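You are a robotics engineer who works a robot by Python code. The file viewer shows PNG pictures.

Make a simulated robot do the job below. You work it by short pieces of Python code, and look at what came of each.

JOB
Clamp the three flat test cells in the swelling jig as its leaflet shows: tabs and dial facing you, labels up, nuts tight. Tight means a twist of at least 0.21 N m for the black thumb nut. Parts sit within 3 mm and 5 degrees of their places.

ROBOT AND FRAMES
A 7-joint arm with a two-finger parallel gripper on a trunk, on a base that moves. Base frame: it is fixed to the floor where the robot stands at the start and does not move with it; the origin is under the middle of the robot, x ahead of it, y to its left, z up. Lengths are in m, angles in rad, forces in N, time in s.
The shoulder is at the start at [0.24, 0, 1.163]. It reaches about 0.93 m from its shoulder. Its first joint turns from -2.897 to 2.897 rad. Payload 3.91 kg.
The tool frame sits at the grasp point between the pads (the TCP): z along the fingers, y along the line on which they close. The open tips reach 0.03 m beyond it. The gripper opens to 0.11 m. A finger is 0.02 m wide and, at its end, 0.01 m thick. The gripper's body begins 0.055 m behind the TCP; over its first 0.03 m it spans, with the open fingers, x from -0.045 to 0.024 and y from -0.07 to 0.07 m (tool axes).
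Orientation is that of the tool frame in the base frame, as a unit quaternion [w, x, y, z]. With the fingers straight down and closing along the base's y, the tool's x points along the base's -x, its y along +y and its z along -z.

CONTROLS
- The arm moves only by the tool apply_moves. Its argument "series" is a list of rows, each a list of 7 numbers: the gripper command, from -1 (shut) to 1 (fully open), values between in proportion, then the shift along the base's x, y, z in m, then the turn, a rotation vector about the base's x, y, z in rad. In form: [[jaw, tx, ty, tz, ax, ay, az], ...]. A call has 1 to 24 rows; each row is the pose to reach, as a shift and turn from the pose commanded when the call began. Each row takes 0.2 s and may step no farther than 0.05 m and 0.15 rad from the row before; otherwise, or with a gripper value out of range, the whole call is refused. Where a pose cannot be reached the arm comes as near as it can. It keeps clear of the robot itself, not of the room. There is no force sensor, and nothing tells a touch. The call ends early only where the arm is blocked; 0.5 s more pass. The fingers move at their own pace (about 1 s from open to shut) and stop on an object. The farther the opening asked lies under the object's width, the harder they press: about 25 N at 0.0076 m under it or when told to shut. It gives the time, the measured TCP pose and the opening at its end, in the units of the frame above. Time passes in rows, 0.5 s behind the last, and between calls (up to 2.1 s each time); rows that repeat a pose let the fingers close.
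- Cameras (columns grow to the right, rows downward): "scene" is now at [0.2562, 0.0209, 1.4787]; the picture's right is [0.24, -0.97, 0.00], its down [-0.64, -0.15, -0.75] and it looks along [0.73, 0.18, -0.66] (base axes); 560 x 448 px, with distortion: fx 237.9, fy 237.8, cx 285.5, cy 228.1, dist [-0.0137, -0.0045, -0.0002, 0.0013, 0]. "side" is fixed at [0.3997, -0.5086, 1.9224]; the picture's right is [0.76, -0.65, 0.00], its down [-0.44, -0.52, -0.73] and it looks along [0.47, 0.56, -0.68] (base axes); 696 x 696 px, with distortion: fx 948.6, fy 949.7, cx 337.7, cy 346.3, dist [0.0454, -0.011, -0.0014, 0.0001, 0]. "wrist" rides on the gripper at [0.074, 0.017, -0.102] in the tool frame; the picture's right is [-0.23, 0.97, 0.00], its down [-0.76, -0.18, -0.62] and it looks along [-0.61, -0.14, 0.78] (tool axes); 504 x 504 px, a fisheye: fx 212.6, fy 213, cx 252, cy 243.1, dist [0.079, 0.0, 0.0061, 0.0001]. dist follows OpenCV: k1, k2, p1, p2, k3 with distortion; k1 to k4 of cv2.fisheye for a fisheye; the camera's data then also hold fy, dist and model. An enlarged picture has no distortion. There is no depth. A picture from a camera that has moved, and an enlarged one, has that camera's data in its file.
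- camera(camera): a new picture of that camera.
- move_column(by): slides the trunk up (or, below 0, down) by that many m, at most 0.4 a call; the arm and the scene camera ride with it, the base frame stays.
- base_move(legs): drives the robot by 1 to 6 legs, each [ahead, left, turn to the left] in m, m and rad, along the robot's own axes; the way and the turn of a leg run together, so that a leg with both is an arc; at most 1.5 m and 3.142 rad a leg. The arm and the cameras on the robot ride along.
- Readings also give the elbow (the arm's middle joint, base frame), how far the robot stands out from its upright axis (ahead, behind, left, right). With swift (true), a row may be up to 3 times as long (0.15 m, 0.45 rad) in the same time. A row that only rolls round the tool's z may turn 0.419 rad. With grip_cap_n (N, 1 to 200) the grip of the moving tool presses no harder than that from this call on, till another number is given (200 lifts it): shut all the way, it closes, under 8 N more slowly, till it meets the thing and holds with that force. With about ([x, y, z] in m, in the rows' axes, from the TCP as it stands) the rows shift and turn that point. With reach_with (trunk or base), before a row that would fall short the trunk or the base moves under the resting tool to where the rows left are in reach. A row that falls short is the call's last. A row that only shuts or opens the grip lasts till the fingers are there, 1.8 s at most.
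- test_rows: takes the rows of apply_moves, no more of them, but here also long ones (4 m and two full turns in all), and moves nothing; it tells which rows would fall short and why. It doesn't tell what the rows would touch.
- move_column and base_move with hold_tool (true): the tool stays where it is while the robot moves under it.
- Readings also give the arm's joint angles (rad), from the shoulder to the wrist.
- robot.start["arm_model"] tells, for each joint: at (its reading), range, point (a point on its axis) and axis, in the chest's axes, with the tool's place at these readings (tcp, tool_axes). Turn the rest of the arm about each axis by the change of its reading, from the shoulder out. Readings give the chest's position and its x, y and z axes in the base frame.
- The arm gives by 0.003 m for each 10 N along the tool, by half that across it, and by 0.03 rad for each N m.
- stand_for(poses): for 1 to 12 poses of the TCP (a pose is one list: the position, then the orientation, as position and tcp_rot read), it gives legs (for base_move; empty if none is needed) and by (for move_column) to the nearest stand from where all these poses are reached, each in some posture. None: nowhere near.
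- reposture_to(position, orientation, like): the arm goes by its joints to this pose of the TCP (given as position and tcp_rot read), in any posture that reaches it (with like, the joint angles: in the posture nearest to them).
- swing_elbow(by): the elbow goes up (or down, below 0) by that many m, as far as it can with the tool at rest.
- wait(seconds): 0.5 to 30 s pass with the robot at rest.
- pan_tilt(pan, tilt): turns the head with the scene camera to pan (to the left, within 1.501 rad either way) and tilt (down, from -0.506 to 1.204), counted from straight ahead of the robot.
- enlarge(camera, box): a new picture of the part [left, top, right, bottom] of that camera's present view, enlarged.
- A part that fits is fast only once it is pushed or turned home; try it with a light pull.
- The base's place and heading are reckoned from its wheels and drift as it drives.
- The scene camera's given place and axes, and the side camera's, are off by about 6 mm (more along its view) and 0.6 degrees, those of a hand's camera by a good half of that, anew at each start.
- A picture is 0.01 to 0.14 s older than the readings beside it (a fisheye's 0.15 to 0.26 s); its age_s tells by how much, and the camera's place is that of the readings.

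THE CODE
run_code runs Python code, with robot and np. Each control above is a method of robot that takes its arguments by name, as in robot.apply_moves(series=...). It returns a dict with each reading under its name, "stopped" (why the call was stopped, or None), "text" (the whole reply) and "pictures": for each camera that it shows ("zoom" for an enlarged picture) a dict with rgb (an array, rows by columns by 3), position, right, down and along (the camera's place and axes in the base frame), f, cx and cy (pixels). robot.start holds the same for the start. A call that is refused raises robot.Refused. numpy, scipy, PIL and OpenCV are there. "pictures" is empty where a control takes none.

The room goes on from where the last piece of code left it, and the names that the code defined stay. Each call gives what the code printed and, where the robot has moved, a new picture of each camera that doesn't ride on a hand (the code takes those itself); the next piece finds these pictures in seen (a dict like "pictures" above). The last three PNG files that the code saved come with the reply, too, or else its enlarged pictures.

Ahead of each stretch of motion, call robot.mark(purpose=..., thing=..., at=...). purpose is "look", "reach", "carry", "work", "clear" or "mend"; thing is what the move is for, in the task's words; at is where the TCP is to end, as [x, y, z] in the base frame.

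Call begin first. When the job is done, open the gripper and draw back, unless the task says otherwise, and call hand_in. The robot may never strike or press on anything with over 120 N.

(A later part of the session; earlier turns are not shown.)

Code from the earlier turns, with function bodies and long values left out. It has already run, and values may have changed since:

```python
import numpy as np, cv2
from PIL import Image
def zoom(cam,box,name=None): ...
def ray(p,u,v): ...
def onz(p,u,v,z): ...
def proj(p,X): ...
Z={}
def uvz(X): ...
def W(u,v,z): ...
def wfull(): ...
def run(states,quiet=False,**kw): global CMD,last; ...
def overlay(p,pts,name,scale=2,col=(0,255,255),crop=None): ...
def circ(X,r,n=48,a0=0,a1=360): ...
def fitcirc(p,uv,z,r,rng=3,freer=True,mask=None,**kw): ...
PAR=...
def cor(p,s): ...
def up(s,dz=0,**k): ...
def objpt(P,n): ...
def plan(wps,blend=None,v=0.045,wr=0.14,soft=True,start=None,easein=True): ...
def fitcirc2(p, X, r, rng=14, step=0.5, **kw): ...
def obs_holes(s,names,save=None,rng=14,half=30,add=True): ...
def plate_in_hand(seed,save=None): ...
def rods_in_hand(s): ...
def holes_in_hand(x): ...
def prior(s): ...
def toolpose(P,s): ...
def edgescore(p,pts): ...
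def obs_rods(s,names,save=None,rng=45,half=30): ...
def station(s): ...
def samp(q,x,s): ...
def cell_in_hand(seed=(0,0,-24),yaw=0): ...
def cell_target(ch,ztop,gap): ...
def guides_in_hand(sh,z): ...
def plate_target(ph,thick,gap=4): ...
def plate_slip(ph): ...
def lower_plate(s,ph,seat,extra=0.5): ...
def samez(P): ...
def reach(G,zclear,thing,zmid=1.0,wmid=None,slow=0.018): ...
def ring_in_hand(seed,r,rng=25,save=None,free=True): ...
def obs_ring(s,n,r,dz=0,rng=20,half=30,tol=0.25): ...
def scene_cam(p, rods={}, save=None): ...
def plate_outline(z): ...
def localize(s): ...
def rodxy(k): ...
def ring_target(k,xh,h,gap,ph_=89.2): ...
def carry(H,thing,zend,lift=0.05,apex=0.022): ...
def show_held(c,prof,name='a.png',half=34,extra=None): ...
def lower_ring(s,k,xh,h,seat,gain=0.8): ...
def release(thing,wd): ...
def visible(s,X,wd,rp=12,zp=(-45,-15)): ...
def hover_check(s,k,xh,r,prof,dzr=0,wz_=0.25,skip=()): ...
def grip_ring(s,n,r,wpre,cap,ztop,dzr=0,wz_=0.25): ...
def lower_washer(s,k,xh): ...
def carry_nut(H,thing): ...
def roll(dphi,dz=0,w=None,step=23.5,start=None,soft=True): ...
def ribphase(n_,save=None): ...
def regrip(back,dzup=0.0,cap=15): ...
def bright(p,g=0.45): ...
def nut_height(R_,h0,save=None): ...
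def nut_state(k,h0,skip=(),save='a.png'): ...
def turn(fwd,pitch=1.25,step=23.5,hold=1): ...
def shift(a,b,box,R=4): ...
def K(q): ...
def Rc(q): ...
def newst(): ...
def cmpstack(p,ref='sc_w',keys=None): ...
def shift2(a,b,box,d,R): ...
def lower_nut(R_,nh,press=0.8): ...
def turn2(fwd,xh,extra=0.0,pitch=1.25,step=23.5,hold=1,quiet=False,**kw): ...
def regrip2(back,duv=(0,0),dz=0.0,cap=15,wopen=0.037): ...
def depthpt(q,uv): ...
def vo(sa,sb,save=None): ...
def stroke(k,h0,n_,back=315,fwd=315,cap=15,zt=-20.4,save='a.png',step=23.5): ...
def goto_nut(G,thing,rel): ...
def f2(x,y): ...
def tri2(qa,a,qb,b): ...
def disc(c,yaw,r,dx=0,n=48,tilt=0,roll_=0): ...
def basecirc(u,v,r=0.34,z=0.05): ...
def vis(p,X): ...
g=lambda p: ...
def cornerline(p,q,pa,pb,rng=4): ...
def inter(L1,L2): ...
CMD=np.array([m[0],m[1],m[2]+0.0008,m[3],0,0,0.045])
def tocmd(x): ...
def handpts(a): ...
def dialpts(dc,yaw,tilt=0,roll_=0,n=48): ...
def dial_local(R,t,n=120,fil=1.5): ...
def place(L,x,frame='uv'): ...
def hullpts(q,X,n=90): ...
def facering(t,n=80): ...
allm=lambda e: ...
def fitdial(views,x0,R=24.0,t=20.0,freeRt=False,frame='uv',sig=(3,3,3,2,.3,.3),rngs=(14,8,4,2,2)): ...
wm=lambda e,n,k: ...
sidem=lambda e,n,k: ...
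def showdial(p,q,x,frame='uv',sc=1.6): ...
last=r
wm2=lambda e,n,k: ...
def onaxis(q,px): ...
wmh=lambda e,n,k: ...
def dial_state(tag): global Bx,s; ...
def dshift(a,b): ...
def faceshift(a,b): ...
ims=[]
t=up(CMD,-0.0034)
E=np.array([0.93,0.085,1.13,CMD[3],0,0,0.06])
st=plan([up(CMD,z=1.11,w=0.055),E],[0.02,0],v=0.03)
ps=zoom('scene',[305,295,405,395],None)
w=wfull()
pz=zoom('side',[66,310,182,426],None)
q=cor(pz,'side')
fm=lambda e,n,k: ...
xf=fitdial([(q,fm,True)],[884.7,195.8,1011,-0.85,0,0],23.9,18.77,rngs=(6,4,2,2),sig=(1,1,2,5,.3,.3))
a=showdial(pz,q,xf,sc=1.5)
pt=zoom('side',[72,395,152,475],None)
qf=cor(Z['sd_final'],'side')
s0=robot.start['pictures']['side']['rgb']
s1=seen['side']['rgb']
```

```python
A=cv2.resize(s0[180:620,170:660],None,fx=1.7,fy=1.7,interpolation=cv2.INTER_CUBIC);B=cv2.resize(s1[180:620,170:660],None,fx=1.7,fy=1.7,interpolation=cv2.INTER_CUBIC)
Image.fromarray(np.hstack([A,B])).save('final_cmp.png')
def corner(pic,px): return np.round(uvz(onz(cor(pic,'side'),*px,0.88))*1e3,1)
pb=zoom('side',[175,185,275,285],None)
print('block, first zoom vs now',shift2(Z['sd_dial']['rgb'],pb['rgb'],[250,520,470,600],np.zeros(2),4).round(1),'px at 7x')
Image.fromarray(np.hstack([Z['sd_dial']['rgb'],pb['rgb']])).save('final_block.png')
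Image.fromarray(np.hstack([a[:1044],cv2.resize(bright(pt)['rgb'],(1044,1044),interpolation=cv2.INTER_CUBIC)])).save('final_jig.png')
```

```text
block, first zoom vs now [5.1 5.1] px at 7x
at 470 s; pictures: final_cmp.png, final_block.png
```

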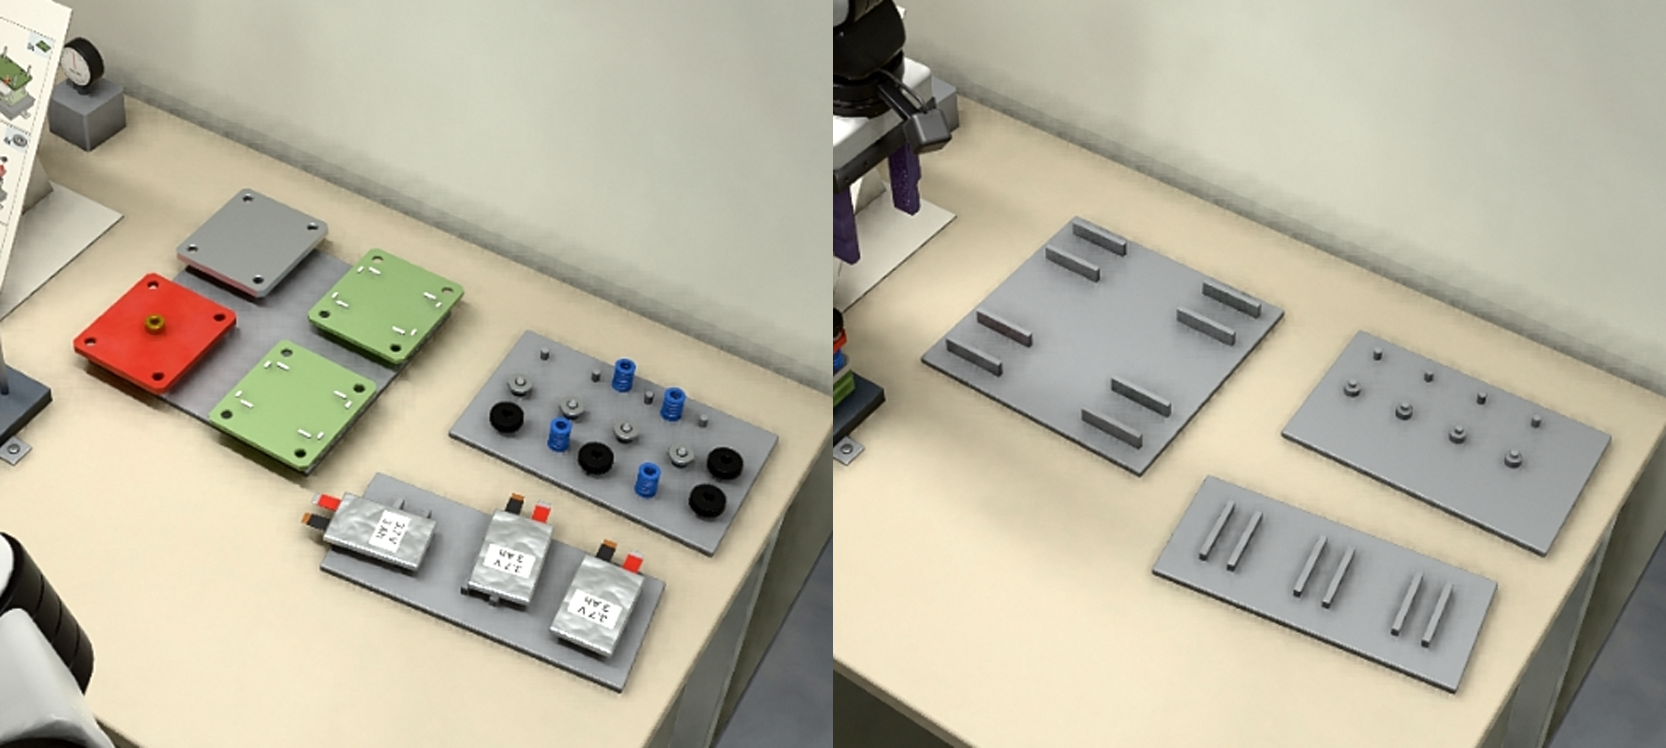

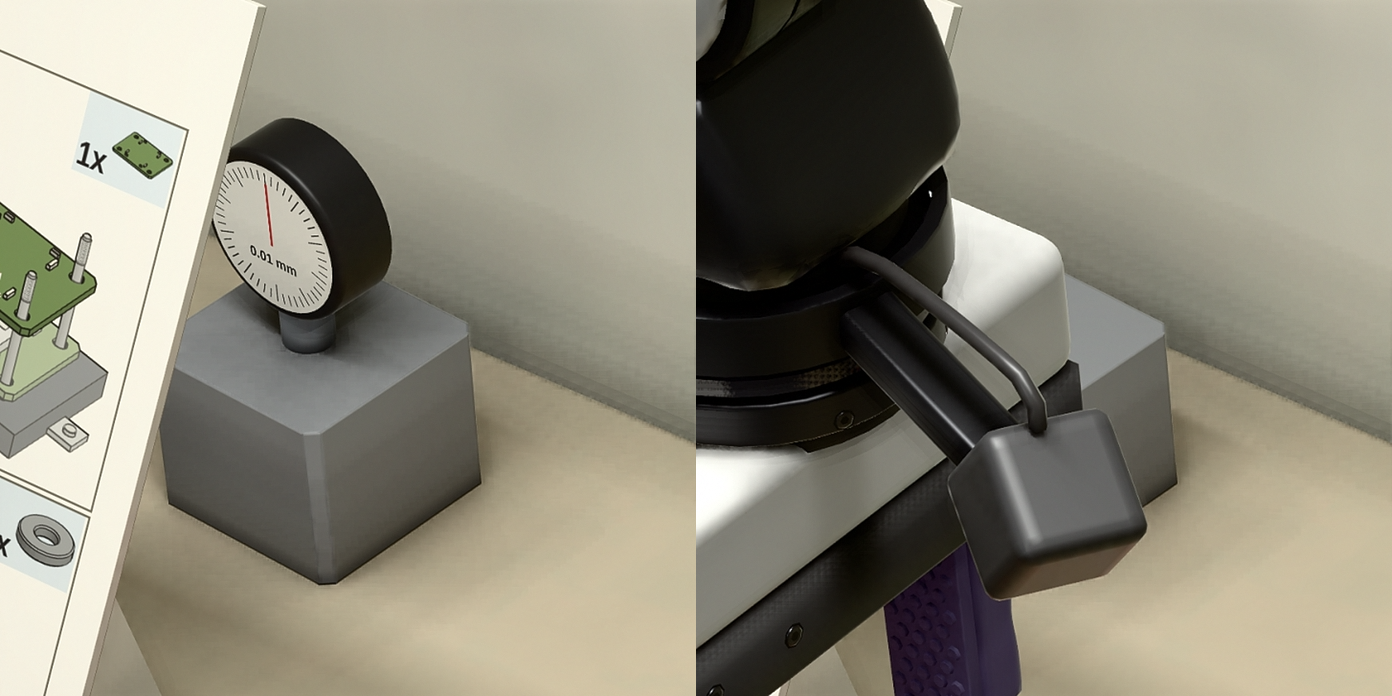

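Request:
hand_in()

```text
Handed in.
```

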